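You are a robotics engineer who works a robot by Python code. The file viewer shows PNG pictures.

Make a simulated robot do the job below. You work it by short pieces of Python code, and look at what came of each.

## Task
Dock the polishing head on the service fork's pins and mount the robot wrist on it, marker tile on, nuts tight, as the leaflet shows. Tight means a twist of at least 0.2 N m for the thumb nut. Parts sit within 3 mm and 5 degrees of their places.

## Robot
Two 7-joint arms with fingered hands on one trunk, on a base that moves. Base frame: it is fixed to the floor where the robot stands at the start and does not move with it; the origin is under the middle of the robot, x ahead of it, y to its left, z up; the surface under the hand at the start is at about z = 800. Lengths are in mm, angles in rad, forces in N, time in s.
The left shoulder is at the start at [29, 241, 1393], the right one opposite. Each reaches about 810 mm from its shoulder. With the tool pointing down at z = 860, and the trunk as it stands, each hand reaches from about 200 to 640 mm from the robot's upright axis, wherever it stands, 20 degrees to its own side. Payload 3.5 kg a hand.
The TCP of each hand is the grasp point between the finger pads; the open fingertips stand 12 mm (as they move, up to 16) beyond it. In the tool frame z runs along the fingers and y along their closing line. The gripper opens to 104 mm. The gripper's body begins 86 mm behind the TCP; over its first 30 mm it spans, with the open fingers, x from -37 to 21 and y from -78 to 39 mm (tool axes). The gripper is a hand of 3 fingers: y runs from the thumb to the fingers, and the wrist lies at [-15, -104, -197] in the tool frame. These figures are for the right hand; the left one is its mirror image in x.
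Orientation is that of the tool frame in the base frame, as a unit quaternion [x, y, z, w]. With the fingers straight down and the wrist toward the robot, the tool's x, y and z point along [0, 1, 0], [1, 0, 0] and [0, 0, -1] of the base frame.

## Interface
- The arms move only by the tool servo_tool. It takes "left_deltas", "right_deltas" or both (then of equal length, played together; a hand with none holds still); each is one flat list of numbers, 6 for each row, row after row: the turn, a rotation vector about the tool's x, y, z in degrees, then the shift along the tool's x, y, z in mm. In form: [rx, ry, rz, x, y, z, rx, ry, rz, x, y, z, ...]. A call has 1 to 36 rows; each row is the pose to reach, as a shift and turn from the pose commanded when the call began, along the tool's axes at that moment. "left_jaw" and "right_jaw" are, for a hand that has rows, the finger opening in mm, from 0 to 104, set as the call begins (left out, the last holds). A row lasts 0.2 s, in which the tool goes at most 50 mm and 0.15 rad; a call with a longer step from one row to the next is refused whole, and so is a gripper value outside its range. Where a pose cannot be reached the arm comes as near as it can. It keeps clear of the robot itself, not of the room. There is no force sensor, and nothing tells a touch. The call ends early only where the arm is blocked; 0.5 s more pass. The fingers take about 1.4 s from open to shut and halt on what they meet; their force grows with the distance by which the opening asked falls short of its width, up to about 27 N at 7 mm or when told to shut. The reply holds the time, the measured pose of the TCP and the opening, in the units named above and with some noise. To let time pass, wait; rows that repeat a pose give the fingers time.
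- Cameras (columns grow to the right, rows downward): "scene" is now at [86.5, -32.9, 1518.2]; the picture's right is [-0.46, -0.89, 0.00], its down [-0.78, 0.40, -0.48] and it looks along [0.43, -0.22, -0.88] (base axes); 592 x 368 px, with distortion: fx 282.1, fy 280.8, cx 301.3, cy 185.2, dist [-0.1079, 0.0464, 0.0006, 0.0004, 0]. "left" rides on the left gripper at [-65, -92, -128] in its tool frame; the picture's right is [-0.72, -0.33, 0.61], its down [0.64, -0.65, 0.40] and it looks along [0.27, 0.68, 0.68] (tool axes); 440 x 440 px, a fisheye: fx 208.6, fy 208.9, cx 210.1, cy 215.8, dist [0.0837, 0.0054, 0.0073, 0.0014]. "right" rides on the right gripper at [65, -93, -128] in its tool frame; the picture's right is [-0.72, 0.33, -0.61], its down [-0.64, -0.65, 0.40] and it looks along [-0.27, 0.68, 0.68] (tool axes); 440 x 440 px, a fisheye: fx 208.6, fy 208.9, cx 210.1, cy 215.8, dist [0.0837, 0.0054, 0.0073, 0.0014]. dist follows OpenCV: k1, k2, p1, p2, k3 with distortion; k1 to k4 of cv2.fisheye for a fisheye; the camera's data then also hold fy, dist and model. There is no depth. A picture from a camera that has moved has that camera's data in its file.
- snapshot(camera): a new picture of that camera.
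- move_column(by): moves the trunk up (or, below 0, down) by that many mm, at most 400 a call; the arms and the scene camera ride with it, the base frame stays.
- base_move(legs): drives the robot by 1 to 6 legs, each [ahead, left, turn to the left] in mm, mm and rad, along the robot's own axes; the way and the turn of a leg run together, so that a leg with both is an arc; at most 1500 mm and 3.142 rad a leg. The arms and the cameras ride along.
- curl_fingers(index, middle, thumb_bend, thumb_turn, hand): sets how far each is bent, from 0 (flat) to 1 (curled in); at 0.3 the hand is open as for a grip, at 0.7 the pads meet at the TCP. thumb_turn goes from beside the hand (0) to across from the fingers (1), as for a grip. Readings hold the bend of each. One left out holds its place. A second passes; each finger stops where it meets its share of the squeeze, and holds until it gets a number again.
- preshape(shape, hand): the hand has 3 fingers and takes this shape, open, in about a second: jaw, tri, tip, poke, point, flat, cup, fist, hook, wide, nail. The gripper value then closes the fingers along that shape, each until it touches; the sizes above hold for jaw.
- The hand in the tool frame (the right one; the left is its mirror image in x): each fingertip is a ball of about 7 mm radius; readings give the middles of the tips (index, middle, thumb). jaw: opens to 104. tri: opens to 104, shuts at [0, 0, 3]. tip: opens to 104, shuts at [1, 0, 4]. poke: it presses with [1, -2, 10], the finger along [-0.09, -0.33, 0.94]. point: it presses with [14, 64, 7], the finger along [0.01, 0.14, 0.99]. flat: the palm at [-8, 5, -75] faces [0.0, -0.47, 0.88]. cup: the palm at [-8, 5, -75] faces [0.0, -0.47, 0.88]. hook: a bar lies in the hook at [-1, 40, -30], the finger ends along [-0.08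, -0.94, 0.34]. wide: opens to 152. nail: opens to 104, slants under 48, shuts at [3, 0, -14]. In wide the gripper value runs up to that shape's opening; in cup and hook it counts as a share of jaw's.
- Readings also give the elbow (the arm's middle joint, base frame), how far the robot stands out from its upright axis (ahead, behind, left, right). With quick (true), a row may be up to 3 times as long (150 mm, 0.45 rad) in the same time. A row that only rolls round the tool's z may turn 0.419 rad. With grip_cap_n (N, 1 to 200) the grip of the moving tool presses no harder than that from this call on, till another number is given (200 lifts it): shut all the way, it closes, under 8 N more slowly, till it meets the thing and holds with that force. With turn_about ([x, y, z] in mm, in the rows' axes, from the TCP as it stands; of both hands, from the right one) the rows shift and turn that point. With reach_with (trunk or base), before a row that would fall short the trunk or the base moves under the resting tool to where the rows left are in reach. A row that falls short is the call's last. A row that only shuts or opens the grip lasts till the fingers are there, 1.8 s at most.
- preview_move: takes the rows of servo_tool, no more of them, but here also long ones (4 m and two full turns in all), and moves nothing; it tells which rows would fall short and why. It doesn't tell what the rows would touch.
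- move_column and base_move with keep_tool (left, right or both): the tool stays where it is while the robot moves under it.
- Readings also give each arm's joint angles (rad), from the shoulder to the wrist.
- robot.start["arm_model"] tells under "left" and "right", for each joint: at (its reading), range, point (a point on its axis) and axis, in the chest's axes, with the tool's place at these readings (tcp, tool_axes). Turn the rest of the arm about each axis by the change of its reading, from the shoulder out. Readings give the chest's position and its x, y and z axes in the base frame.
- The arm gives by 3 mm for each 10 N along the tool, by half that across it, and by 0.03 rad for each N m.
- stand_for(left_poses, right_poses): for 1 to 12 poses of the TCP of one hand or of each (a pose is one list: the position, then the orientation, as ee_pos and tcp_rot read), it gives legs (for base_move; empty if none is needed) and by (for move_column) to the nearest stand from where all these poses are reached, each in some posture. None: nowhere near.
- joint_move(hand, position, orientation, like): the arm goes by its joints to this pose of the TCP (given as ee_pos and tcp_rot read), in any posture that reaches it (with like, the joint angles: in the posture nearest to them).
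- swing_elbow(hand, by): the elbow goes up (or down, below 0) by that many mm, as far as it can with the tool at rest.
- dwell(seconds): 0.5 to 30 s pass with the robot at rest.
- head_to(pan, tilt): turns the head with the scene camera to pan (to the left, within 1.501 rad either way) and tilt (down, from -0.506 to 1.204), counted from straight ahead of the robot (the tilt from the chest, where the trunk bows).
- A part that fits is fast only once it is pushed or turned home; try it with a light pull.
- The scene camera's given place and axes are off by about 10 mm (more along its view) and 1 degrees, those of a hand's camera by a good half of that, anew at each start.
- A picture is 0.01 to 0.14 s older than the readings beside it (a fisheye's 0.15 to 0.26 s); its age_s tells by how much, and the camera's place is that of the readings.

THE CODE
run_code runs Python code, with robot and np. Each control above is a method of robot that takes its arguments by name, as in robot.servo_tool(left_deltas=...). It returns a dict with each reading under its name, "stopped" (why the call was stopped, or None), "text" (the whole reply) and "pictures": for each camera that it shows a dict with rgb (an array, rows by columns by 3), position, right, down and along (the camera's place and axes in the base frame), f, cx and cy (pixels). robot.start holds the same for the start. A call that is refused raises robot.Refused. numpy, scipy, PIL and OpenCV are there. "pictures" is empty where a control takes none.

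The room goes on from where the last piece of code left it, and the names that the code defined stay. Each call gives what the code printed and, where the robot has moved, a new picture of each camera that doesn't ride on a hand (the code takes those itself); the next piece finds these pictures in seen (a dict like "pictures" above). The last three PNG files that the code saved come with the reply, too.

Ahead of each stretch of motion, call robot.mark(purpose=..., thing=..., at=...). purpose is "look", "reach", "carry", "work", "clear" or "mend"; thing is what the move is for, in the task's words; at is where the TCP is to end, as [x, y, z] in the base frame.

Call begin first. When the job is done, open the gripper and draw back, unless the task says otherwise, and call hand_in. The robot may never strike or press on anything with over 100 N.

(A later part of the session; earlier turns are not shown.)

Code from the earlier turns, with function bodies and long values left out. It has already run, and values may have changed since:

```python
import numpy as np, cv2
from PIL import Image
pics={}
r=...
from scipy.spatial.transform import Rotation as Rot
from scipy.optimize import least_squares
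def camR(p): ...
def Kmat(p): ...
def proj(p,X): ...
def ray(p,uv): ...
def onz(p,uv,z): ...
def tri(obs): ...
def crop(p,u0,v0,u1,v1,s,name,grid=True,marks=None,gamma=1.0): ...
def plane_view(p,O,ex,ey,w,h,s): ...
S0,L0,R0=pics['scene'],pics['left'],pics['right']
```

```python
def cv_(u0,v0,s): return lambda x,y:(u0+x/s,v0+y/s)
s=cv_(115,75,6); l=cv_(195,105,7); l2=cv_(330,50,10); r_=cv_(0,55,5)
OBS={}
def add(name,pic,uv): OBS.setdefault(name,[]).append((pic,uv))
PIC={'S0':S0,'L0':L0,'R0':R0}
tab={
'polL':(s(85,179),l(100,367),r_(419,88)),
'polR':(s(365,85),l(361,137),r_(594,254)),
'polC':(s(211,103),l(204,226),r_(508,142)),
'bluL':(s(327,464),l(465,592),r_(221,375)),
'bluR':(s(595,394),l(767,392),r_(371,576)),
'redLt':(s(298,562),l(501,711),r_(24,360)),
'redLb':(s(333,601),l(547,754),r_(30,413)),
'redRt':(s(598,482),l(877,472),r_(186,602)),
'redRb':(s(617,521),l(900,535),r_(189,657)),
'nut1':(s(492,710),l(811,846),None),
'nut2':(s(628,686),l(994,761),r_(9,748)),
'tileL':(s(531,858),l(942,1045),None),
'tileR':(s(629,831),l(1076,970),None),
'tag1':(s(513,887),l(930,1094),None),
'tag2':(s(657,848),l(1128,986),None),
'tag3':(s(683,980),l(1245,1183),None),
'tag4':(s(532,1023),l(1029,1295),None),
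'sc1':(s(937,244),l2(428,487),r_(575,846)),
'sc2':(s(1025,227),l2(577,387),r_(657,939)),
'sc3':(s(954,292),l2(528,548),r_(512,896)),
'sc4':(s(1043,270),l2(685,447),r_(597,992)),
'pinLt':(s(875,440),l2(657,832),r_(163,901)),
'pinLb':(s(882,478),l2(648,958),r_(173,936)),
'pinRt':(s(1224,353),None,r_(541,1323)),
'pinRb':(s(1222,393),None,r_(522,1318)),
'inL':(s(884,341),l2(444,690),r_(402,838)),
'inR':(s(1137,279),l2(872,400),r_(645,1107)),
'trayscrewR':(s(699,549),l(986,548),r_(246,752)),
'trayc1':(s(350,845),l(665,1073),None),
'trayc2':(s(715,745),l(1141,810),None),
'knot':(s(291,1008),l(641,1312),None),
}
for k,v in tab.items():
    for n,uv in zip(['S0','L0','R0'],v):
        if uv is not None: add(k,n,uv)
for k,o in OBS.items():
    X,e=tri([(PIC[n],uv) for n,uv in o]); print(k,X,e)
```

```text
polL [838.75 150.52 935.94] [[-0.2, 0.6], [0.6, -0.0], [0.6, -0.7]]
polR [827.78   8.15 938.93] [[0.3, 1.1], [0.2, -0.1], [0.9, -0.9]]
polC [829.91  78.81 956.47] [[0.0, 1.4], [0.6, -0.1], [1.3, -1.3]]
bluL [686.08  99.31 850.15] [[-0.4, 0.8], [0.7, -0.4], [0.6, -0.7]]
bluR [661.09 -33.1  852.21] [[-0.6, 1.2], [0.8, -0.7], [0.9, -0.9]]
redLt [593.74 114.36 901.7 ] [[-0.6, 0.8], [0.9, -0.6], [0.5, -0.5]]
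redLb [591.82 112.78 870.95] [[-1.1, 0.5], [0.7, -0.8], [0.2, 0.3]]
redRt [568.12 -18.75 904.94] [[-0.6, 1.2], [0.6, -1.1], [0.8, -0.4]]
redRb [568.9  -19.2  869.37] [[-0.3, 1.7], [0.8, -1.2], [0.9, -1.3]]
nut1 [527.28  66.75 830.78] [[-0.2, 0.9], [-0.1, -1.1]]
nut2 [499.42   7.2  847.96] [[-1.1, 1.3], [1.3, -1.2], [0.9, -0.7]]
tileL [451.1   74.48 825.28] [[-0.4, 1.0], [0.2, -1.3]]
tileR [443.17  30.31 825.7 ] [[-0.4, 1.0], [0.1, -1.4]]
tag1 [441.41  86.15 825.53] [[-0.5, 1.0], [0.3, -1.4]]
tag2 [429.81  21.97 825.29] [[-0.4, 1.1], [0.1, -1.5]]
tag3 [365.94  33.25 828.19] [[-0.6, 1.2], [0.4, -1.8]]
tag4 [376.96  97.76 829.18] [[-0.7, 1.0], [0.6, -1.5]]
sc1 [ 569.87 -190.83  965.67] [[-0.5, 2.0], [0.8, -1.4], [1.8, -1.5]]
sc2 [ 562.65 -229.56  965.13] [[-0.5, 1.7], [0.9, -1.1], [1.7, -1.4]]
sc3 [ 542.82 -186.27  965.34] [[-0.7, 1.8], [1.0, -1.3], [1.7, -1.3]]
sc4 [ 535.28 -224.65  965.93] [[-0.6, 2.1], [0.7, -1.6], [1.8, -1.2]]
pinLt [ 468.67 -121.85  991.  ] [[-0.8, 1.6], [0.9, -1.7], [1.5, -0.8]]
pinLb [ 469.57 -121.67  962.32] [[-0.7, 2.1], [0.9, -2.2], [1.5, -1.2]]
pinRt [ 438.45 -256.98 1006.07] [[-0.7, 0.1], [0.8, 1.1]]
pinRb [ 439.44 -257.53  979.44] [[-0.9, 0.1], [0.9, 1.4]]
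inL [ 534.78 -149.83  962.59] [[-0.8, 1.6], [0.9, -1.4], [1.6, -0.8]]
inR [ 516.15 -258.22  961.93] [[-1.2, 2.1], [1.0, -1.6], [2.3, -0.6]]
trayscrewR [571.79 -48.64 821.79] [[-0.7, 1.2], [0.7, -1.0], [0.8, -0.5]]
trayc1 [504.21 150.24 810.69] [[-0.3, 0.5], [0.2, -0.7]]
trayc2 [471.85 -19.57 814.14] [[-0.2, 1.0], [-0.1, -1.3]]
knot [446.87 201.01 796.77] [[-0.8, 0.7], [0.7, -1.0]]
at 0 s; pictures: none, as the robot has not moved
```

```python
crop(S0,370,115,440,195,14,'a.png')
crop(R0,135,355,235,440,12,'b.png')
for nm,a,b in [('leafBL',(376.5,109),(216.5,334)),('leafBR',(478,85.5),(293,393.5)),('n3',(437,15),(337,330)),('n5',(380,71),(258.5,316)),('blue4',(468.3,22.7),(340.6,356)),('tileabove',(475.5,63),(310.5,381.3))]:
    print(nm,tri([(S0,a),(R0,b)]))
for uv in [(130.5,280),(250,251),(448,188.5),(128,117),(550,20)]: print(uv,onz(S0,uv,800))
```

```text
leafBL (array([ 547.46, -533.09,  852.51]), [[-1.6, 1.4], [2.5, 0.9]])
leafBR (array([ 490.52, -952.44,  831.68]), [[-1.4, 2.6], [2.8, -0.4]])
n3 (array([ 650.85, -787.98, 1043.82]), [[-0.3, 3.3], [2.8, -1.7]])
n5 (array([ 605.84, -563.5 ,  946.22]), [[-1.3, 2.1], [3.0, -0.0]])
blue4 (array([ 608.73, -897.73, 1014.14]), [[-0.8, 3.6], [3.0, -1.6]])
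tileabove (array([ 534.75, -933.91,  901.91]), [[-1.3, 3.1], [3.1, -0.8]])
(130.5, 280) [388.14 301.08 800.  ]
(250, 251) [322.57  -4.18 800.  ]
(448, 188.5) [ 228.37 -593.21  800.  ]
(128, 117) [957.79 205.85 800.  ]
(550, 20) [  697.09 -1659.79   800.  ]
at 0 s; pictures: a.png, b.png
```

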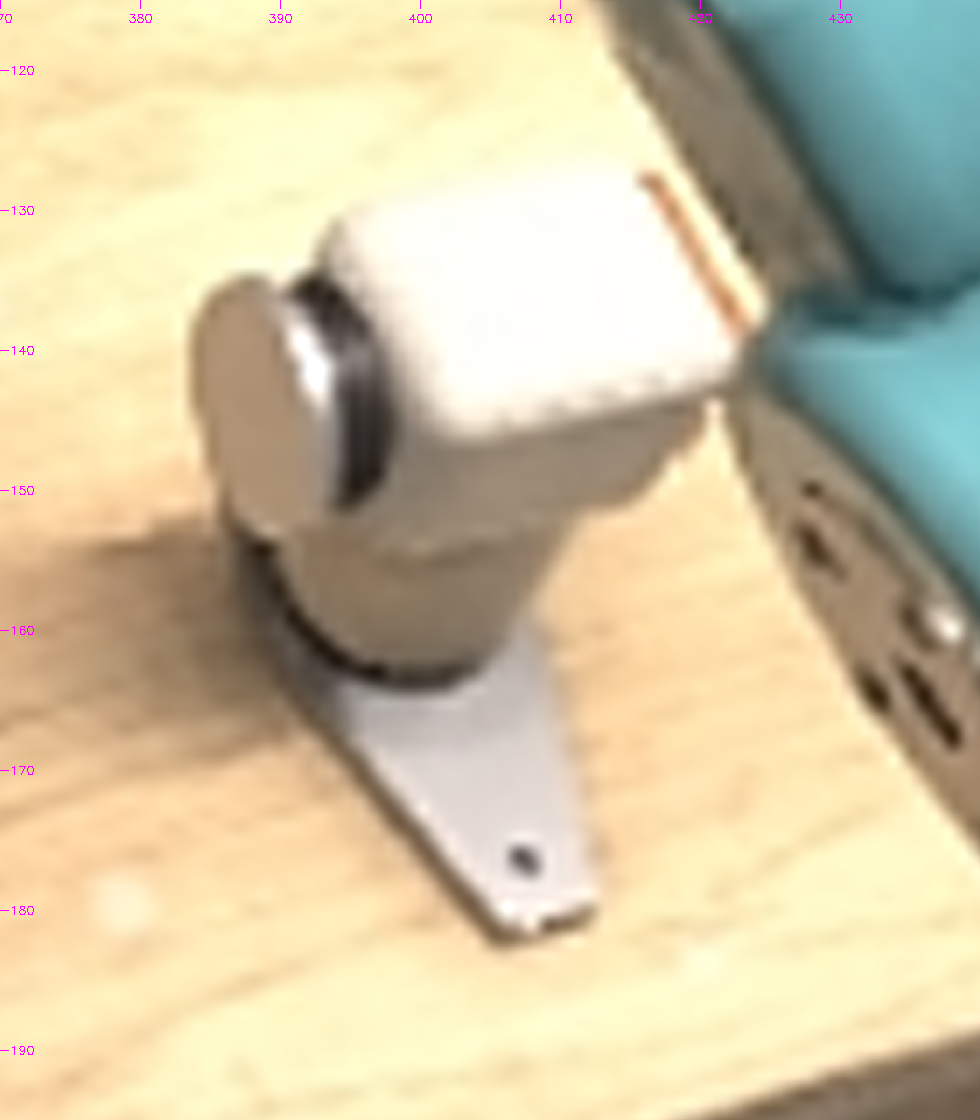

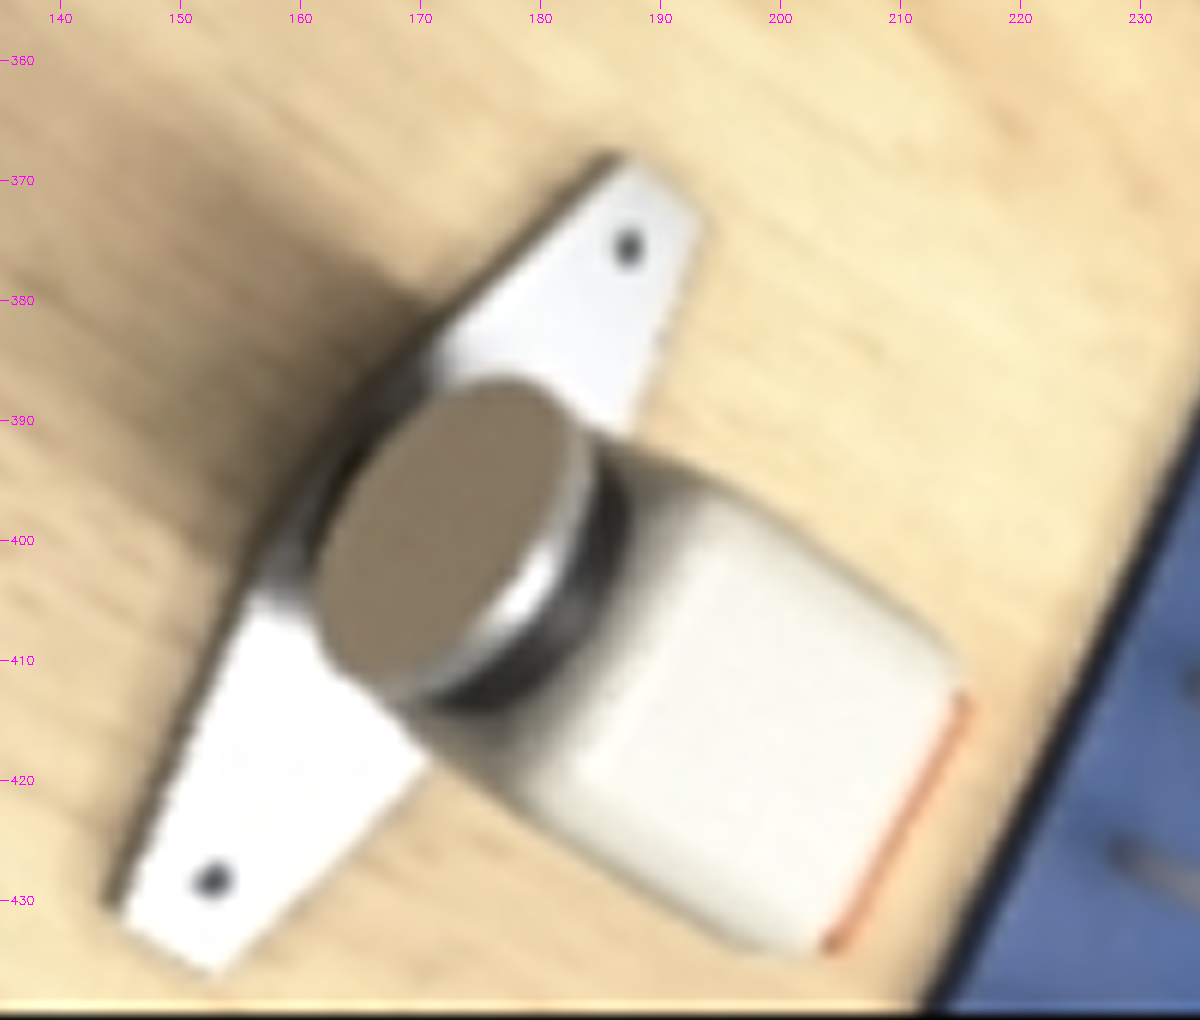

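```python
AM=robot.start['arm_model']
ST=dict(robot.start)
def upd(r):
    global ST
    for k,v in r.items():
        if k not in('pictures','text'): ST[k]=v
    return r
print({k:v for k,v in r.items() if k not in('pictures','text')})
def fk_chest(h,q,full=False):
    m=AM[h]; R=np.eye(3); t=np.zeros(3); pts=[]; axs=[]
    for i in range(7):
        a=np.array(m['axis'][i]); a=a/np.linalg.norm(a); p=np.array(m['point'][i])
        pts.append(R@p+t); axs.append(R@a)
        d=q[i]-m['at'][i]
        K=np.array([[0,-a[2],a[1]],[a[2],0,-a[0]],[-a[1],a[0],0]])
        Ri=np.eye(3)+np.sin(d)*K+(1-np.cos(d))*K@K
        t=t+R@(p-Ri@p); R=R@Ri
    P=R@np.array(m['tcp'])+t; Rt=R@np.array(m['tool_axes']).T
    return (P,Rt,np.array(pts),np.array(axs)) if full else (P,Rt)
def chest(st=None):
    st=st or ST
    return np.array(st['chest position'],float),np.array(st['chest axes'],float).T
def fk(h,q,ch=None):
    c,C=ch or chest(); P,R,pts,axs=fk_chest(h,q,True); return c+C@P,C@R,c+pts@C.T
def pose(h,st=None):
    st=st or ST
    return np.array(st[h+'_ee_pos'],float),Rot.from_quat(st[h+'_tcp_rot']).as_matrix()
for h in['left','right']:
    P,R,pts=fk(h,ST[h+'_joint angles']); print(P,pose(h)[0]); print(R); print(pts)
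def ik(h,P,R,q0,ch=None,iters=60,center=0.0):
    c,C=ch or chest(); Pc=C.T@(P-c); Rc=C.T@R
    rg=np.array(AM[h]['range']); q=np.array(q0,float); mid=rg.mean(1); half=(rg[:,1]-rg[:,0])/2
    for it in range(iters):
        p,r,pts,axs=fk_chest(h,q,True)
        e=np.r_[(Pc-p)/300,Rot.from_matrix(Rc@r.T).as_rotvec()]
        if np.linalg.norm(e)<1e-4 and (center==0 or it>15): break
        J=np.vstack([np.cross(axs,p-pts).T/300,axs.T])
        free=np.ones(7,bool)
        for _ in range(3):
            Jf=J*free; Ji=Jf.T@np.linalg.inv(Jf@Jf.T+1e-4*np.eye(6))
            dq=Ji@e
            if center and it<iters-8:
                g=-((q-mid)/half)**5*center*free; dq+=g-Ji@(Jf@g)
            m=np.abs(dq).max()
            if m>0.3: dq*=0.3/m
            bad=((q+dq<rg[:,0])|(q+dq>rg[:,1]))&free&((q<=rg[:,0]+1e-6)|(q>=rg[:,1]-1e-6))
            if not bad.any(): break
            free&=~bad
        q=np.clip(q+dq,rg[:,0],rg[:,1])
    p,r=fk_chest(h,q)
    return q,np.linalg.norm(Pc-p),np.degrees(np.linalg.norm(Rot.from_matrix(Rc@r.T).as_rotvec()))
# camera mounts in tool frames
CM={}
for h,p in(('left',L0),('right',R0)):
    P,R=pose(h); CM[h]=(R.T@(p['position']-P),R.T@camR(p)); print(h,CM[h])
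```

```text
{'stopped': None, 'taken': ''}
[ 406.37  162.83 1146.76] [ 406.1  163.1 1145.7]
[[-0.  1.  0.]
 [ 1.  0. -0.]
 [-0.  0. -1.]]
[[  29.69  173.4  1393.98]
 [  29.69  240.4  1393.98]
 [  59.92  249.56 1309.16]
 [ 156.36  262.19 1119.6 ]
 [ 219.73  232.74 1181.97]
 [ 301.48  178.26 1343.73]
 [ 334.73  178.19 1299.91]]
[ 503.52 -273.51 1147.85] [ 503.2 -273.  1147.3]
[[ 0.  1.  0.]
 [ 1. -0. -0.]
 [-0.  0. -1.]]
[[  29.69 -173.6  1393.98]
 [  29.69 -240.6  1393.98]
 [  71.23 -278.95 1323.27]
 [ 193.53 -363.88 1170.84]
 [ 273.84 -346.19 1215.44]
 [ 399.03 -288.2  1345.17]
 [ 432.09 -288.37 1301.19]]
left (array([ -65.02,  -93.18, -129.86]), array([[-0.72,  0.64,  0.27],
       [-0.32, -0.65,  0.68],
       [ 0.61,  0.41,  0.68]]))
right (array([  66.62,  -92.78, -127.06]), array([[-0.72, -0.64, -0.27],
       [ 0.33, -0.65,  0.68],
       [-0.61,  0.41,  0.68]]))
at 0 s; pictures: none, as the robot has not moved
```

```python
for c in ['right','scene']:
    ims=[]
    for i in range(4):
        rr=robot.snapshot(camera=c); p=rr['pictures'][c]; ims.append(p['rgb'].astype(float))
        print(c,p['position'],np.round(p['along']*1000,1),p['age_s'],list(rr.keys()))
    print(np.std(ims[0]-ims[1]))
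def snap(c,name,n=4):
    ps=[robot.snapshot(camera=c)['pictures'][c] for i in range(n)]
    p=dict(ps[-1]); p['rgb']=np.mean([q['rgb'].astype(float) for q in ps],0).round().astype(np.uint8)
    for k in('position','right','down','along'): p[k]=np.mean([q[k] for q in ps],0)
    p['cam']=c; p['st']=dict(ST); PIC[name]=p; return p
S0['cam']='scene';L0['cam']='left';R0['cam']='right'
for p in (S0,L0,R0): p['st']=dict(ST)
for nm,a,b in [('leafBL',(376.5,109),(216.5,334)),('n5',(380,71),(258.5,316)),('blue4',(468.3,22.7),(340.6,356)),('tileabove',(475.5,63),(310.5,381.3)),('wrH1',(407.4,176.4),(152.7,428.3)),('spot1',(378.7,179.6),(126.7,400.3)),('spot2',(352.5,189),(92,378))]:
    add(nm,'S0',a); add(nm,'R0',b)
CAL={c:np.zeros(6) for c in('scene','left','right')}
DP={}
def corr(p,cal,dp=None):
    R=camR(p); q=dict(p)
    pos=p['position']+R@cal[3:]; R2=R@Rot.from_rotvec(cal[:3]).as_matrix()
    if dp is not None:
        pos=pos+dp[3:]; R2=Rot.from_rotvec(dp[:3]).as_matrix()@R2
    q['position']=pos; q['right'],q['down'],q['along']=R2.T; return q
def C(n): return corr(PIC[n],CAL[PIC[n]['cam']],DP.get(n))
PT={}
ZP={}   # priors on z
def bundle(verbose=True,extra=None,sig=0.45):
    names=[k for k,o in OBS.items() if len(o)>=2]
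    pn=sorted({n for k in names for n,_ in OBS[k]})
    cams=['scene','left','right']
    x0=[CAL[c] for c in cams]+[DP.get(n,np.zeros(6)) for n in pn]+[tri([(C(n),uv) for n,uv in OBS[k]])[0] for k in names]
    x0=np.concatenate(x0); o1=18; o2=18+6*len(pn)
    idx={n:([],[]) for n in pn}
    for i,k in enumerate(names):
        for n,uv in OBS[k]: idx[n][0].append(i); idx[n][1].append(uv)
    sc={'scene':np.r_[[.0125]*3,6,6,10],'left':np.r_[[.007]*3,4,4,5],'right':np.r_[[.007]*3,4,4,5]}
    sp=np.r_[[.0015]*3,[.6]*3]
    def res(x,det=False):
        X=x[o2:].reshape(-1,3); out=[]; D={}
        for j,n in enumerate(pn):
            ci=cams.index(PIC[n]['cam']); dp=x[o1+6*j:o1+6*j+6]
            e=proj(corr(PIC[n],x[6*ci:6*ci+6],dp),X[idx[n][0]])-np.array(idx[n][1]); D[n]=e
            out+= [e.ravel()/sig,dp/sp]
        for ci,c in enumerate(cams): out.append(x[6*ci:6*ci+6]/sc[c])
        if extra: out.append(np.array(extra(dict(zip(names,X)))))
        return D if det else np.concatenate(out)
    so=least_squares(res,x0,loss='soft_l1',f_scale=2.,x_scale='jac')
    x=so.x
    for ci,c in enumerate(cams): CAL[c]=x[6*ci:6*ci+6]
    for j,n in enumerate(pn): DP[n]=x[o1+6*j:o1+6*j+6]
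    for k,X in zip(names,x[o2:].reshape(-1,3)): PT[k]=X
    D=res(x,True)
    for c in cams: print(c,np.degrees(CAL[c][:3]),CAL[c][3:])
    for n in pn:
        e=np.linalg.norm(D[n],axis=1)
        print(n,'rms %.2f'%np.sqrt((e**2).mean()),np.degrees(DP[n][:3]),DP[n][3:],[(names[i],round(v,1)) for i,v in zip(idx[n][0],e) if v>1.0])
    if verbose:
        for k in names: print(k,PT[k])
def ex0(P):
    o=[]
    for g in(['sc1','sc2','sc3','sc4'],['inL','inR','pinLb','pinRb'],['tag1','tag2','tag3','tag4','tileL','tileR'],['knot','spot1','spot2'],['bluL','bluR'],['polL','polR'],['redLt','redRt'],['nut1','nut2'],['pinLt','pinRt']):
        z=np.array([P[k][2] for k in g]); o+=list((z-z.mean())/0.3)
    return o
bundle(extra=ex0)
```

```text
right [ 410.6 -206.2 1274.4] [ 683.1 -268.1 -679.3] 0.223 ['stopped', 'text', 'taken', 'pictures']
right [ 410.6 -206.2 1274.4] [ 683.1 -268.1 -679.3] 0.223 ['stopped', 'text', 'taken', 'pictures']
right [ 410.6 -206.2 1274.4] [ 683.1 -268.1 -679.3] 0.223 ['stopped', 'text', 'taken', 'pictures']
right [ 410.6 -206.2 1274.4] [ 683.1 -268.1 -679.3] 0.223 ['stopped', 'text', 'taken', 'pictures']
3.2893578628773787
scene [  86.5  -32.9 1518.2] [ 426.9 -218.3 -877.6] 0.04 ['stopped', 'text', 'taken', 'pictures']
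scene [  86.5  -32.9 1518.2] [ 426.9 -218.3 -877.6] 0.04 ['stopped', 'text', 'taken', 'pictures']
scene [  86.5  -32.9 1518.2] [ 426.9 -218.3 -877.6] 0.04 ['stopped', 'text', 'taken', 'pictures']
scene [  86.5  -32.9 1518.2] [ 426.9 -218.3 -877.6] 0.04 ['stopped', 'text', 'taken', 'pictures']
1.130610211501444
scene [-0.42 -0.21  0.64] [-1.54  2.68  2.11]
left [-0.12  0.08  0.15] [ 0.01 -0.46 -0.03]
right [ 0.29  0.03 -0.12] [ 0.96  0.06 -0.23]
L0 rms 0.19 [ 0.    0.01 -0.  ] [ 0.01 -0.01  0.  ] []
R0 rms 0.26 [-0.   -0.01  0.01] [ 0.   -0.02  0.01] []
S0 rms 0.28 [ 0.01  0.   -0.01] [-0.01  0.02 -0.02] []
polL [834.89 150.56 937.72]
polR [826.64   9.39 937.77]
polC [827.19  79.61 956.71]
bluL [686.05 101.51 848.38]
bluR [661.87 -30.99 848.39]
redLt [593.26 116.38 900.72]
redLb [592.31 115.47 868.45]
redRt [568.89 -16.51 900.79]
redRb [569.3  -16.98 864.95]
nut1 [517.76  69.27 843.38]
nut2 [499.62   9.98 843.38]
tileL [444.82  77.3  835.4 ]
tileR [436.95  34.08 835.4 ]
tag1 [435.52  88.79 835.4 ]
tag2 [423.69  26.03 835.4 ]
tag3 [361.93  37.22 835.4 ]
tag4 [373.41 100.74 835.41]
sc1 [ 570.33 -189.96  961.08]
sc2 [ 562.89 -228.95  961.05]
sc3 [ 543.06 -185.26  961.06]
sc4 [ 535.65 -224.07  961.07]
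pinLt [ 468.4  -120.3   987.31]
pinLb [ 469.16 -120.14  957.95]
pinRt [ 442.56 -259.54  987.29]
pinRb [ 444.14 -259.97  957.98]
inL [ 535.3  -148.5   958.01]
inR [ 516.07 -257.07  957.92]
trayscrewR [572.61 -46.36 816.82]
trayc1 [495.8  150.67 824.35]
trayc2 [464.61 -14.78 824.  ]
knot [441.8  201.77 806.64]
leafBL [ 562.64 -555.8   814.02]
n5 [ 621.95 -585.32  917.6 ]
blue4 [ 611.54 -907.72 1002.1 ]
tileabove [ 539.79 -954.2   881.58]
wrH1 [ 303.79 -483.41  816.94]
spot1 [ 337.3  -408.34  806.65]
spot2 [ 347.7  -324.11  806.63]
at 0 s; pictures: none, as the robot has not moved
```

```python
YB=np.radians(-10.3); EA=np.array([np.cos(YB),np.sin(YB),0]); EB=np.array([-np.sin(YB),np.cos(YB),0]); EZ=np.array([0,0,1.])
def B2W(a,b,z): return a*EA+b*EB+z*EZ
def W2B(X): X=np.asarray(X); return np.stack([X@EA,X@EB,X@EZ],-1)
poly=np.array([(1320,610),(1250,560),(1050,505),(880,468),(830,485),(740,530),(650,600),(640,640),(690,680),(700,750),(670,820),(590,890),(520,930),(480,1000),(490,1030),(530,1030),(620,1005),(660,970),(760,930),(970,805),(1050,950),(1190,1070),(1200,1120),(1260,1160),(1320,1160)])/3
mask=np.zeros((440,440),np.uint8); cv2.fillPoly(mask,[poly.astype(np.int32)],1); mask=cv2.dilate(mask,np.ones((7,7)))
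uu,vv=np.meshgrid(np.arange(440),np.arange(440)); mask[np.hypot(uu-210,vv-216)>255]=1
def campred(h,P,R):
    p=dict(PIC['R0'] if h=='right' else PIC['L0']); p['position']=P+R@CM[h][0]; p['right'],p['down'],p['along']=(R@CM[h][1]).T; return p
LO=B2W(653,-446,812); LU=EA*0.5+EZ*0.866; LR=-EB
G=np.array([LO+LR*x+LU*y for x in np.linspace(20,425,9) for y in np.linspace(20,270,6) if not(x<110 and y>150)])
def Rdown(yaw,pitch=0,roll=0):
    # tool y points along heading yaw; pitch>0 swings the fingers forward; roll about heading
    R0_=np.array([[0,1,0],[1,0,0],[0,0,-1.]])
    return Rot.from_euler('z',yaw,degrees=True).as_matrix()@Rot.from_euler('y',-pitch,degrees=True).as_matrix()@Rot.from_euler('x',roll,degrees=True).as_matrix()@R0_
rng=np.random.default_rng(0); cand=[]
for i in range(60000):
    yaw,pit,rol=rng.uniform(-80,10),rng.uniform(-20,50),rng.uniform(-40,40)
    R=Rdown(yaw,pit,rol); P=B2W(rng.uniform(430,640),rng.uniform(-800,-480),rng.uniform(980,1150))
    p=campred('right',P,R); uv=proj(p,G)
    if uv.min()<3 or uv.max()>436: continue
    if mask[uv[:,1].astype(int),uv[:,0].astype(int)].any(): continue
    J1=proj(p,G+LR)-uv; J2=proj(p,G+LU)-uv
    sv=np.linalg.svd(np.stack([J1,J2],-1),compute_uv=False)[:,1]
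    cand.append((sv.mean(),sv.min(),yaw,pit,rol,P))
cand.sort(key=lambda c:-c[0]); print(len(cand))
for c in cand[:25]:
    q,e,ea=ik('right',c[5],Rdown(*c[2:5]),ST['right_joint angles'],center=0.1)
    print(np.array(c[:5]),c[5],W2B(c[5]),q,round(e,1))
```

```text
2915
[  0.57   0.29 -69.84 -16.79  15.99] [ 395.33 -720.98  999.63] [ 517.87 -638.68  999.63] [ 0.6   0.85  0.46  0.57  0.45 -1.1   0.4 ] 0.0
[  0.56   0.28 -74.88 -15.34  22.67] [ 429.65 -736.56 1006.56] [ 554.42 -647.86 1006.56] [ 0.91  0.91  0.23  0.16  0.55 -0.83  0.4 ] 2.6
[  0.56   0.27 -79.59 -17.49  23.66] [ 420.73 -689.07  984.87] [ 537.16 -602.73  984.87] [ 0.44  0.69  0.6   0.85  0.36 -1.12  0.72] 0.0
[  0.56   0.34 -67.28 -15.3   27.2 ] [ 352.21 -730.86  985.11] [ 477.21 -656.1   985.11] [ 0.3   0.83  0.73  0.7   0.72 -1.06  0.26] 0.0
[  0.55   0.27 -77.58 -13.64  18.29] [ 420.59 -719.78 1008.09] [ 542.51 -632.98 1008.09] [ 0.57  0.78  0.5   0.71  0.32 -1.09  0.63] 0.0
[  0.54   0.33 -63.24 -15.61  19.96] [ 346.89 -731.15 1004.09] [ 472.03 -657.34 1004.09] [ 0.32  0.88  0.65  0.74  0.67 -1.16  0.24] 0.0
[  0.54   0.29 -67.38 -16.47  15.06] [ 376.69 -713.46 1013.46] [ 498.19 -634.61 1013.46] [ 0.42  0.84  0.54  0.82  0.5  -1.23  0.42] 0.0
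[  0.54   0.42 -42.31 -14.59  22.24] [ 290.68 -810.12  981.17] [ 430.84 -745.09  981.17] [ 0.39  1.15  0.12  0.29  1.55 -1.31 -0.53] 118.3
[  0.54   0.28 -72.78 -19.42  14.7 ] [ 378.96 -713.12 1025.32] [ 500.36 -633.87 1025.32] [ 0.48  0.85  0.52  0.8   0.45 -1.29  0.52] 0.0
[  0.54   0.3  -79.22 -15.71  39.2 ] [ 413.56 -687.16  980.91] [ 529.76 -602.15  980.91] [ 0.26  0.59  0.8   1.01  0.55 -0.97  0.68] 0.0
[  0.53   0.3  -67.65 -17.49  27.85] [ 401.74 -696.65  997.03] [ 519.83 -613.59  997.03] [ 0.39  0.77  0.65  0.79  0.61 -1.12  0.42] 0.0
[  0.53   0.32 -62.95 -16.39  16.19] [ 336.04 -736.1  1019.29] [ 462.24 -664.15 1019.29] [ 0.32  0.91  0.62  0.78  0.64 -1.23  0.25] 0.0
[  0.53   0.36 -60.05 -19.03  28.12] [ 341.04 -769.24 1014.96] [ 473.09 -695.87 1014.96] [ 0.47  1.1   0.14  0.35  1.33 -1.13  0.02] 47.0
[  0.53   0.26 -79.23 -19.32  32.39] [ 451.07 -679.81  992.47] [ 565.35 -588.2   992.47] [ 0.48  0.66  0.64  0.82  0.42 -1.05  0.73] 0.0
[  0.53   0.38   7.78  19.11 -39.65] [ 397.76 -823.76 1101.97] [ 538.64 -739.36 1101.97] [ 0.11  1.04  0.42  0.78  1.68 -0.53 -1.64] 0.0
[  0.53   0.37 -50.83 -19.77  32.23] [ 341.59 -814.78 1013.65] [ 481.77 -740.58 1013.65] [ 0.58  1.17 -0.05  0.29  1.53 -1.25 -0.2 ] 111.7
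[  0.53   0.32 -64.85 -19.46  20.15] [ 343.66 -718.17 1019.28] [ 466.53 -645.14 1019.28] [ 0.3   0.88  0.67  0.83  0.65 -1.28  0.33] 0.0
[  0.52   0.32 -71.03 -18.26  31.66] [ 371.51 -712.25 1008.73] [ 492.87 -634.35 1008.73] [ 0.27  0.77  0.78  0.89  0.66 -1.16  0.45] 0.0
[  0.52   0.32 -64.73 -12.27  28.68] [ 369.56 -716.24  999.35] [ 491.67 -638.62  999.35] [ 0.24  0.78  0.75  0.87  0.72 -1.08  0.3 ] 0.0
[  0.52   0.41 -32.26  -4.25  10.53] [ 330.97 -873.   1029.91] [ 481.73 -799.75 1029.91] [ 0.79  1.17 -0.1   0.15  1.37 -1.33 -0.82] 159.8
[  0.52   0.32 -48.12 -14.71   8.32] [ 361.96 -802.25 1057.41] [ 499.58 -724.61 1057.41] [ 1.11  1.07 -0.1   0.08  0.75 -1.16 -0.35] 62.7
[  0.52   0.35 -59.17 -16.29  26.33] [ 356.47 -785.73 1034.59] [ 491.22 -709.33 1034.59] [ 0.78  1.1  -0.09  0.16  1.28 -1.11 -0.09] 55.5
[  0.52   0.39 -20.06   0.5   -7.17] [ 344.13 -872.77 1056.1 ] [ 494.64 -797.17 1056.1 ] [ 0.87  1.13 -0.13  0.18  1.25 -1.04 -1.08] 97.5
[  0.52   0.34 -66.5  -19.03  32.74] [ 369.84 -761.68 1031.28] [ 500.07 -683.28 1031.28] [ 0.7   1.08 -0.    0.19  1.32 -1.    0.1 ] 18.4
[  0.52   0.22 -79.8  -14.01   7.68] [ 429.9  -682.44 1008.74] [ 544.99 -594.57 1008.74] [ 0.6   0.73  0.35  0.81  0.17 -1.27  0.77] 0.0
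at 0 s; pictures: none, as the robot has not moved
```

```python
LN=np.cross(LR,LU); LN=LN if LN@EA<0 else -LN
def search(G,n=40000,seed=0):
    rng=np.random.default_rng(seed); cand=[]
    for i in range(n):
        yaw,pit,rol=rng.uniform(-65,0),rng.uniform(-15,40),rng.uniform(-35,25)
        R=Rdown(yaw,pit,rol); P=B2W(rng.uniform(480,700),rng.uniform(-800,-450),rng.uniform(970,1150))
        tips=P+np.array([[0,60,5],[0,-60,5],[0,40,-86]])@R.T
        if ((tips-LO)@LN).min()<50 or tips[:,2].min()<970: continue
        p=campred('right',P,R); uv=proj(p,G)
        if uv.min()<3 or uv.max()>436: continue
        if mask[uv[:,1].astype(int),uv[:,0].astype(int)].any(): continue
        J1=proj(p,G+LR)-uv; J2=proj(p,G+LU)-uv
        sv=np.linalg.svd(np.stack([J1,J2],-1),compute_uv=False)[:,1]
        cand.append((sv.mean(),sv.min(),yaw,pit,rol,P))
    cand.sort(key=lambda c:-c[0]); k=0
    for c in cand[:80]:
        q,e,ea=ik('right',c[5],Rdown(*c[2:5]),ST['right_joint angles'],center=0.1)
        if e<1 and q[3]>0.5:
            print(np.array(c[:5]),c[5],W2B(c[5]),q); k+=1
            if k>9: break
GA=np.array([LO+LR*x+LU*y for x in np.linspace(25,215,5) for y in np.linspace(25,260,6) if not(x<110 and y>140)])
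GB=np.array([LO+LR*x+LU*y for x in np.linspace(220,415,5) for y in np.linspace(25,260,6)])
search(GA); print(); search(GB)
```

```text
[  0.76   0.57 -24.71   5.3  -31.52] [ 432.82 -757.82 1006.76] [ 561.35 -668.22 1006.76] [ 0.44  0.83  0.06  0.83  0.17 -0.7  -0.02]
[  0.76   0.56 -22.26   5.67 -26.93] [ 450.48 -752.3   993.99] [ 577.73 -659.63  993.99] [ 0.55  0.81  0.04  0.66  0.33 -0.6  -0.19]
[  0.76   0.54 -30.09   5.58 -33.04] [ 428.75 -740.75 1005.59] [ 554.29 -652.15 1005.59] [ 0.4   0.8   0.04  0.93  0.01 -0.83  0.19]
[  0.75   0.54 -20.99  -5.78 -33.49] [ 435.58 -748.62  994.6 ] [ 562.41 -658.67  994.6 ] [ 0.66  0.81 -0.09  0.6   0.24 -0.76 -0.24]
[  0.74   0.56 -13.48   2.24 -31.97] [ 450.82 -750.91  984.17] [ 577.81 -658.2   984.17] [ 0.56  0.82 -0.02  0.62  0.43 -0.54 -0.41]
[  0.73   0.53 -22.67   5.55 -21.96] [ 466.86 -752.11 1012.62] [ 593.81 -656.51 1012.62] [ 0.69  0.82  0.03  0.54  0.45 -0.62 -0.33]
[  0.73   0.56 -32.36  10.09 -19.97] [ 395.65 -752.7   988.  ] [ 523.86 -669.83  988.  ] [ 0.19  0.81  0.28  0.99  0.29 -0.68  0.09]
[  0.72   0.46 -40.68   3.6  -27.34] [ 436.94 -712.32 1001.42] [ 557.26 -622.72 1001.42] [ 0.49  0.75 -0.    0.91 -0.03 -0.99  0.36]
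[  0.71   0.46 -48.65  -1.02  -2.3 ] [ 445.9  -722.19  989.45] [ 567.84 -630.83  989.45] [ 0.68  0.79  0.18  0.56  0.33 -0.84  0.15]
[  0.71   0.5  -38.86   1.93  -8.03] [ 427.3  -743.31  998.57] [ 553.32 -654.93  998.57] [ 0.55  0.84  0.19  0.67  0.46 -0.81 -0.05]
at 0 s; pictures: none, as the robot has not moved
```

```python
from scipy.spatial.transform import Slerp
from scipy.ndimage import gaussian_filter1d
CMD={h:pose(h) for h in('left','right')}
def path(start,wps,v=40.,w=0.12,blend=25.,nrows=None,ease=2.0):
    """smooth rows through way points [(P,R),...]; corners rounded by about blend mm"""
    Ps=[np.array(start[0],float)]+[np.array(p,float) for p,_ in wps]
    Rs=Rot.from_matrix([start[1]]+[r for _,r in wps])
    d=[max(np.linalg.norm(Ps[i+1]-Ps[i])/v,(Rs[i+1]*Rs[i].inv()).magnitude()/w,1e-3) for i in range(len(wps))]
    T=np.r_[0,np.cumsum(d)]; N=600; t=np.linspace(0,T[-1],N)
    P=np.stack([np.interp(t,T,np.array(Ps)[:,k]) for k in range(3)],1)
    Q=Slerp(T,Rs)(t).as_quat()
    for i in range(1,N):
        if Q[i]@Q[i-1]<0: Q[i]*=-1
    if blend>0 and len(wps)>1:
        sg=min(blend/v/(T[-1]/N)*0.6,N/8); pad=int(4*sg)+1
        def sm(A):
            B=np.vstack([2*A[0]-A[pad:0:-1],A,2*A[-1]-A[-2:-pad-2:-1]]); return gaussian_filter1d(B,sg,axis=0)[pad:-pad]
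        P=sm(P); Q=sm(Q)
    n=nrows or int(np.ceil(T[-1]+ease)); e=min(ease,n/2)
    tt=np.linspace(0,n,n*20+1); vel=np.clip(np.minimum(tt,n-tt)/max(e,1e-6),0,1); s=np.cumsum(vel); s=(s-s[0])/(s[-1]-s[0]); s=s[20::20]
    out=[]
    for u in s:
        x=u*(N-1); i=min(int(x),N-2); f=x-i
        out.append((P[i]*(1-f)+P[i+1]*f,Rot.from_quat(Q[i]*(1-f)+Q[i+1]*f).as_matrix()))
    out[-1]=(Ps[-1],Rs[-1].as_matrix()); return out
def rows(start,ps):
    P0,R0_=start; o=[]
    for P,R in ps: o+=list(np.degrees(Rot.from_matrix(R0_.T@R).as_rotvec()))+list(R0_.T@(P-P0))
    return [float(x) for x in o]
def status(h):
    P,R=pose(h); Pc,Rc=CMD[h]
    print(h,'t',ST['time_s'],'P',P,'bench',W2B(P),'err',P-Pc,'rot err',np.degrees(Rot.from_matrix(R@Rc.T).as_rotvec()),'w',ST[h+'_gripper_width'],'q',np.array(ST[h+'_joint angles']),'chest',np.array(ST['chest position']),'stopped',ST['stopped'])
def play(plans,jaw=None,quiet=False,**kw):
    a={}; n=max(len(p) for p in plans.values())
    for h,ps in plans.items():
        ps=list(ps)+[ps[-1]]*(n-len(ps)); a[h+'_deltas']=rows(CMD[h],ps)
        if jaw and h in jaw: a[h+'_jaw']=float(jaw[h])
    r=upd(robot.servo_tool(**a,**kw))
    for h,ps in plans.items():
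        CMD[h]=ps[-1] if not r['stopped'] else pose(h)
        if not quiet or r['stopped']: status(h)
    if r['stopped']: print(r['text'])
    return r
def go(h,wps,jaw=None,v=40.,w=0.12,blend=25.,ease=2.0,**kw):
    return play({h:path(CMD[h],wps,v,w,blend,ease=ease)},{h:jaw} if jaw is not None else None,**kw)
def preview(h,wps,**k):
    ps=path(CMD[h],wps,**k)
    r=robot.preview_move(**{h+'_deltas':rows(CMD[h],ps)}); print(len(ps),r['text']); return r
PA=(np.array([433,-750,1012.]),Rdown(-24.7,5.3,-31.5))
PM=(np.array([470,-480,1120.]),Rdown(-11,2.3,-14))
r=preview('right',[PM,PA]); print(r.keys())
p=campred('right',*PA); print(proj(p,np.array([LO,LO+440*LR,LO+440*LR+330*LU,LO+330*LU])))
```

```text
15 every row is in reach
right fingertips at the last pose, as now bent (base frame): [[488.0, -771.0, 1011.0], [482.0, -785.0, 1019.0], [380.0, -726.0, 1004.0]]
dict_keys(['stopped', 'text', 'every row is in reach', 'right fingertips at the last pose, as now bent (base frame)', 'pictures'])
[[-18.13  74.78]
 [169.59 260.73]
 [298.69 191.64]
 [254.25 -72.94]]
at 0 s; pictures: scene
```

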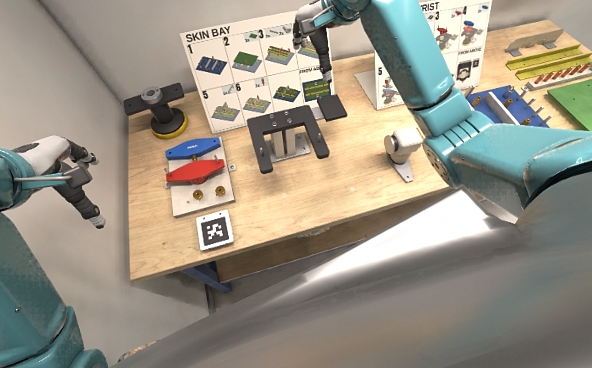

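```python
robot.mark(purpose='look',thing='leaflet',at=PA[0].tolist())
r=go('right',[PM]); print(r['text'])
R1=snap('right','R1')
r=go('right',[PA])
R2=snap('right','R2',8); S1=snap('scene','S1')
crop(R1,0,0,440,440,3,'a.png'); crop(R2,0,0,440,440,3,'b.png')
Image.fromarray(plane_view(C('R2'),LO+LU*340-LR*10,LR,-LU,460,350,3.5)).save('c.png')
```

```text
right t 2.0 P [ 471.1 -480.1 1120.2] bench [ 549.35 -388.13 1120.2 ] err [ 1.1 -0.1  0.2] rot err [ 0.07 -0.28  0.11] w 103.6 q [ 0.29  0.73  0.09  1.86  0.4  -1.49  0.17] chest [   9.6   -0.2 1394.5] stopped None
time_s: 2.0
left_ee_pos: [406.0, 163.0, 1145.7]
left_tcp_rot: [0.707, 0.707, 0.0, -0.001]
left_gripper_width: 103.7
left_shape: jaw
left_bend: [0.3, 0.3, 0.3, 0.97]
left_fingertips: [[-7.0, 58.4, 3.8], [11.2, 59.0, 4.4], [-0.1, -58.8, 1.7]]
left_joint angles: [0.368, 0.101, -0.307, 2.327, 0.002, -2.005, 0.325]
left_elbow: [158.1, 263.5, 1121.0]
right_ee_pos: [471.1, -480.1, 1120.2]
right_tcp_rot: [0.767, 0.63, -0.079, 0.094]
right_gripper_width: 103.6
right_shape: jaw
right_bend: [0.3, 0.3, 0.3, 0.97]
right_fingertips: [[5.7, 57.6, 2.3], [-10.9, 59.4, 3.9], [0.6, -59.3, 2.3]]
right_joint angles: [0.293, 0.731, 0.086, 1.859, 0.4, -1.492, 0.169]
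right_elbow: [114.5, -444.9, 1185.8]
right joints allow a turn about the tool's z of: [2.967, -2.269]
trunk travel left (down, up): [-488.0, 266.0]
robot x, y, heading: [-1.5, -1.3, 0.001]
stands out: [545.0, 240.0, 323.0, 513.0]
chest position: [9.6, -0.2, 1394.5]
chest axes: [[0.9997, 0.0, -0.026], [0.0, 1.0, 0.0001], [0.026, -0.0001, 0.9997]]
head pan, tilt: [-0.473, 1.07]
right t 4.5 P [ 432.8 -749.4 1011. ] bench [ 559.82 -659.94 1011.  ] err [-0.2  0.6 -1. ] rot err [ 0.01 -0.02  0.11] w 103.4 q [ 0.39  0.82  0.09  0.92  0.16 -0.75  0.  ] chest [   9.7   -0.1 1394.5] stopped None
at 4 s; pictures: scene, a.png, b.png, c.png
```

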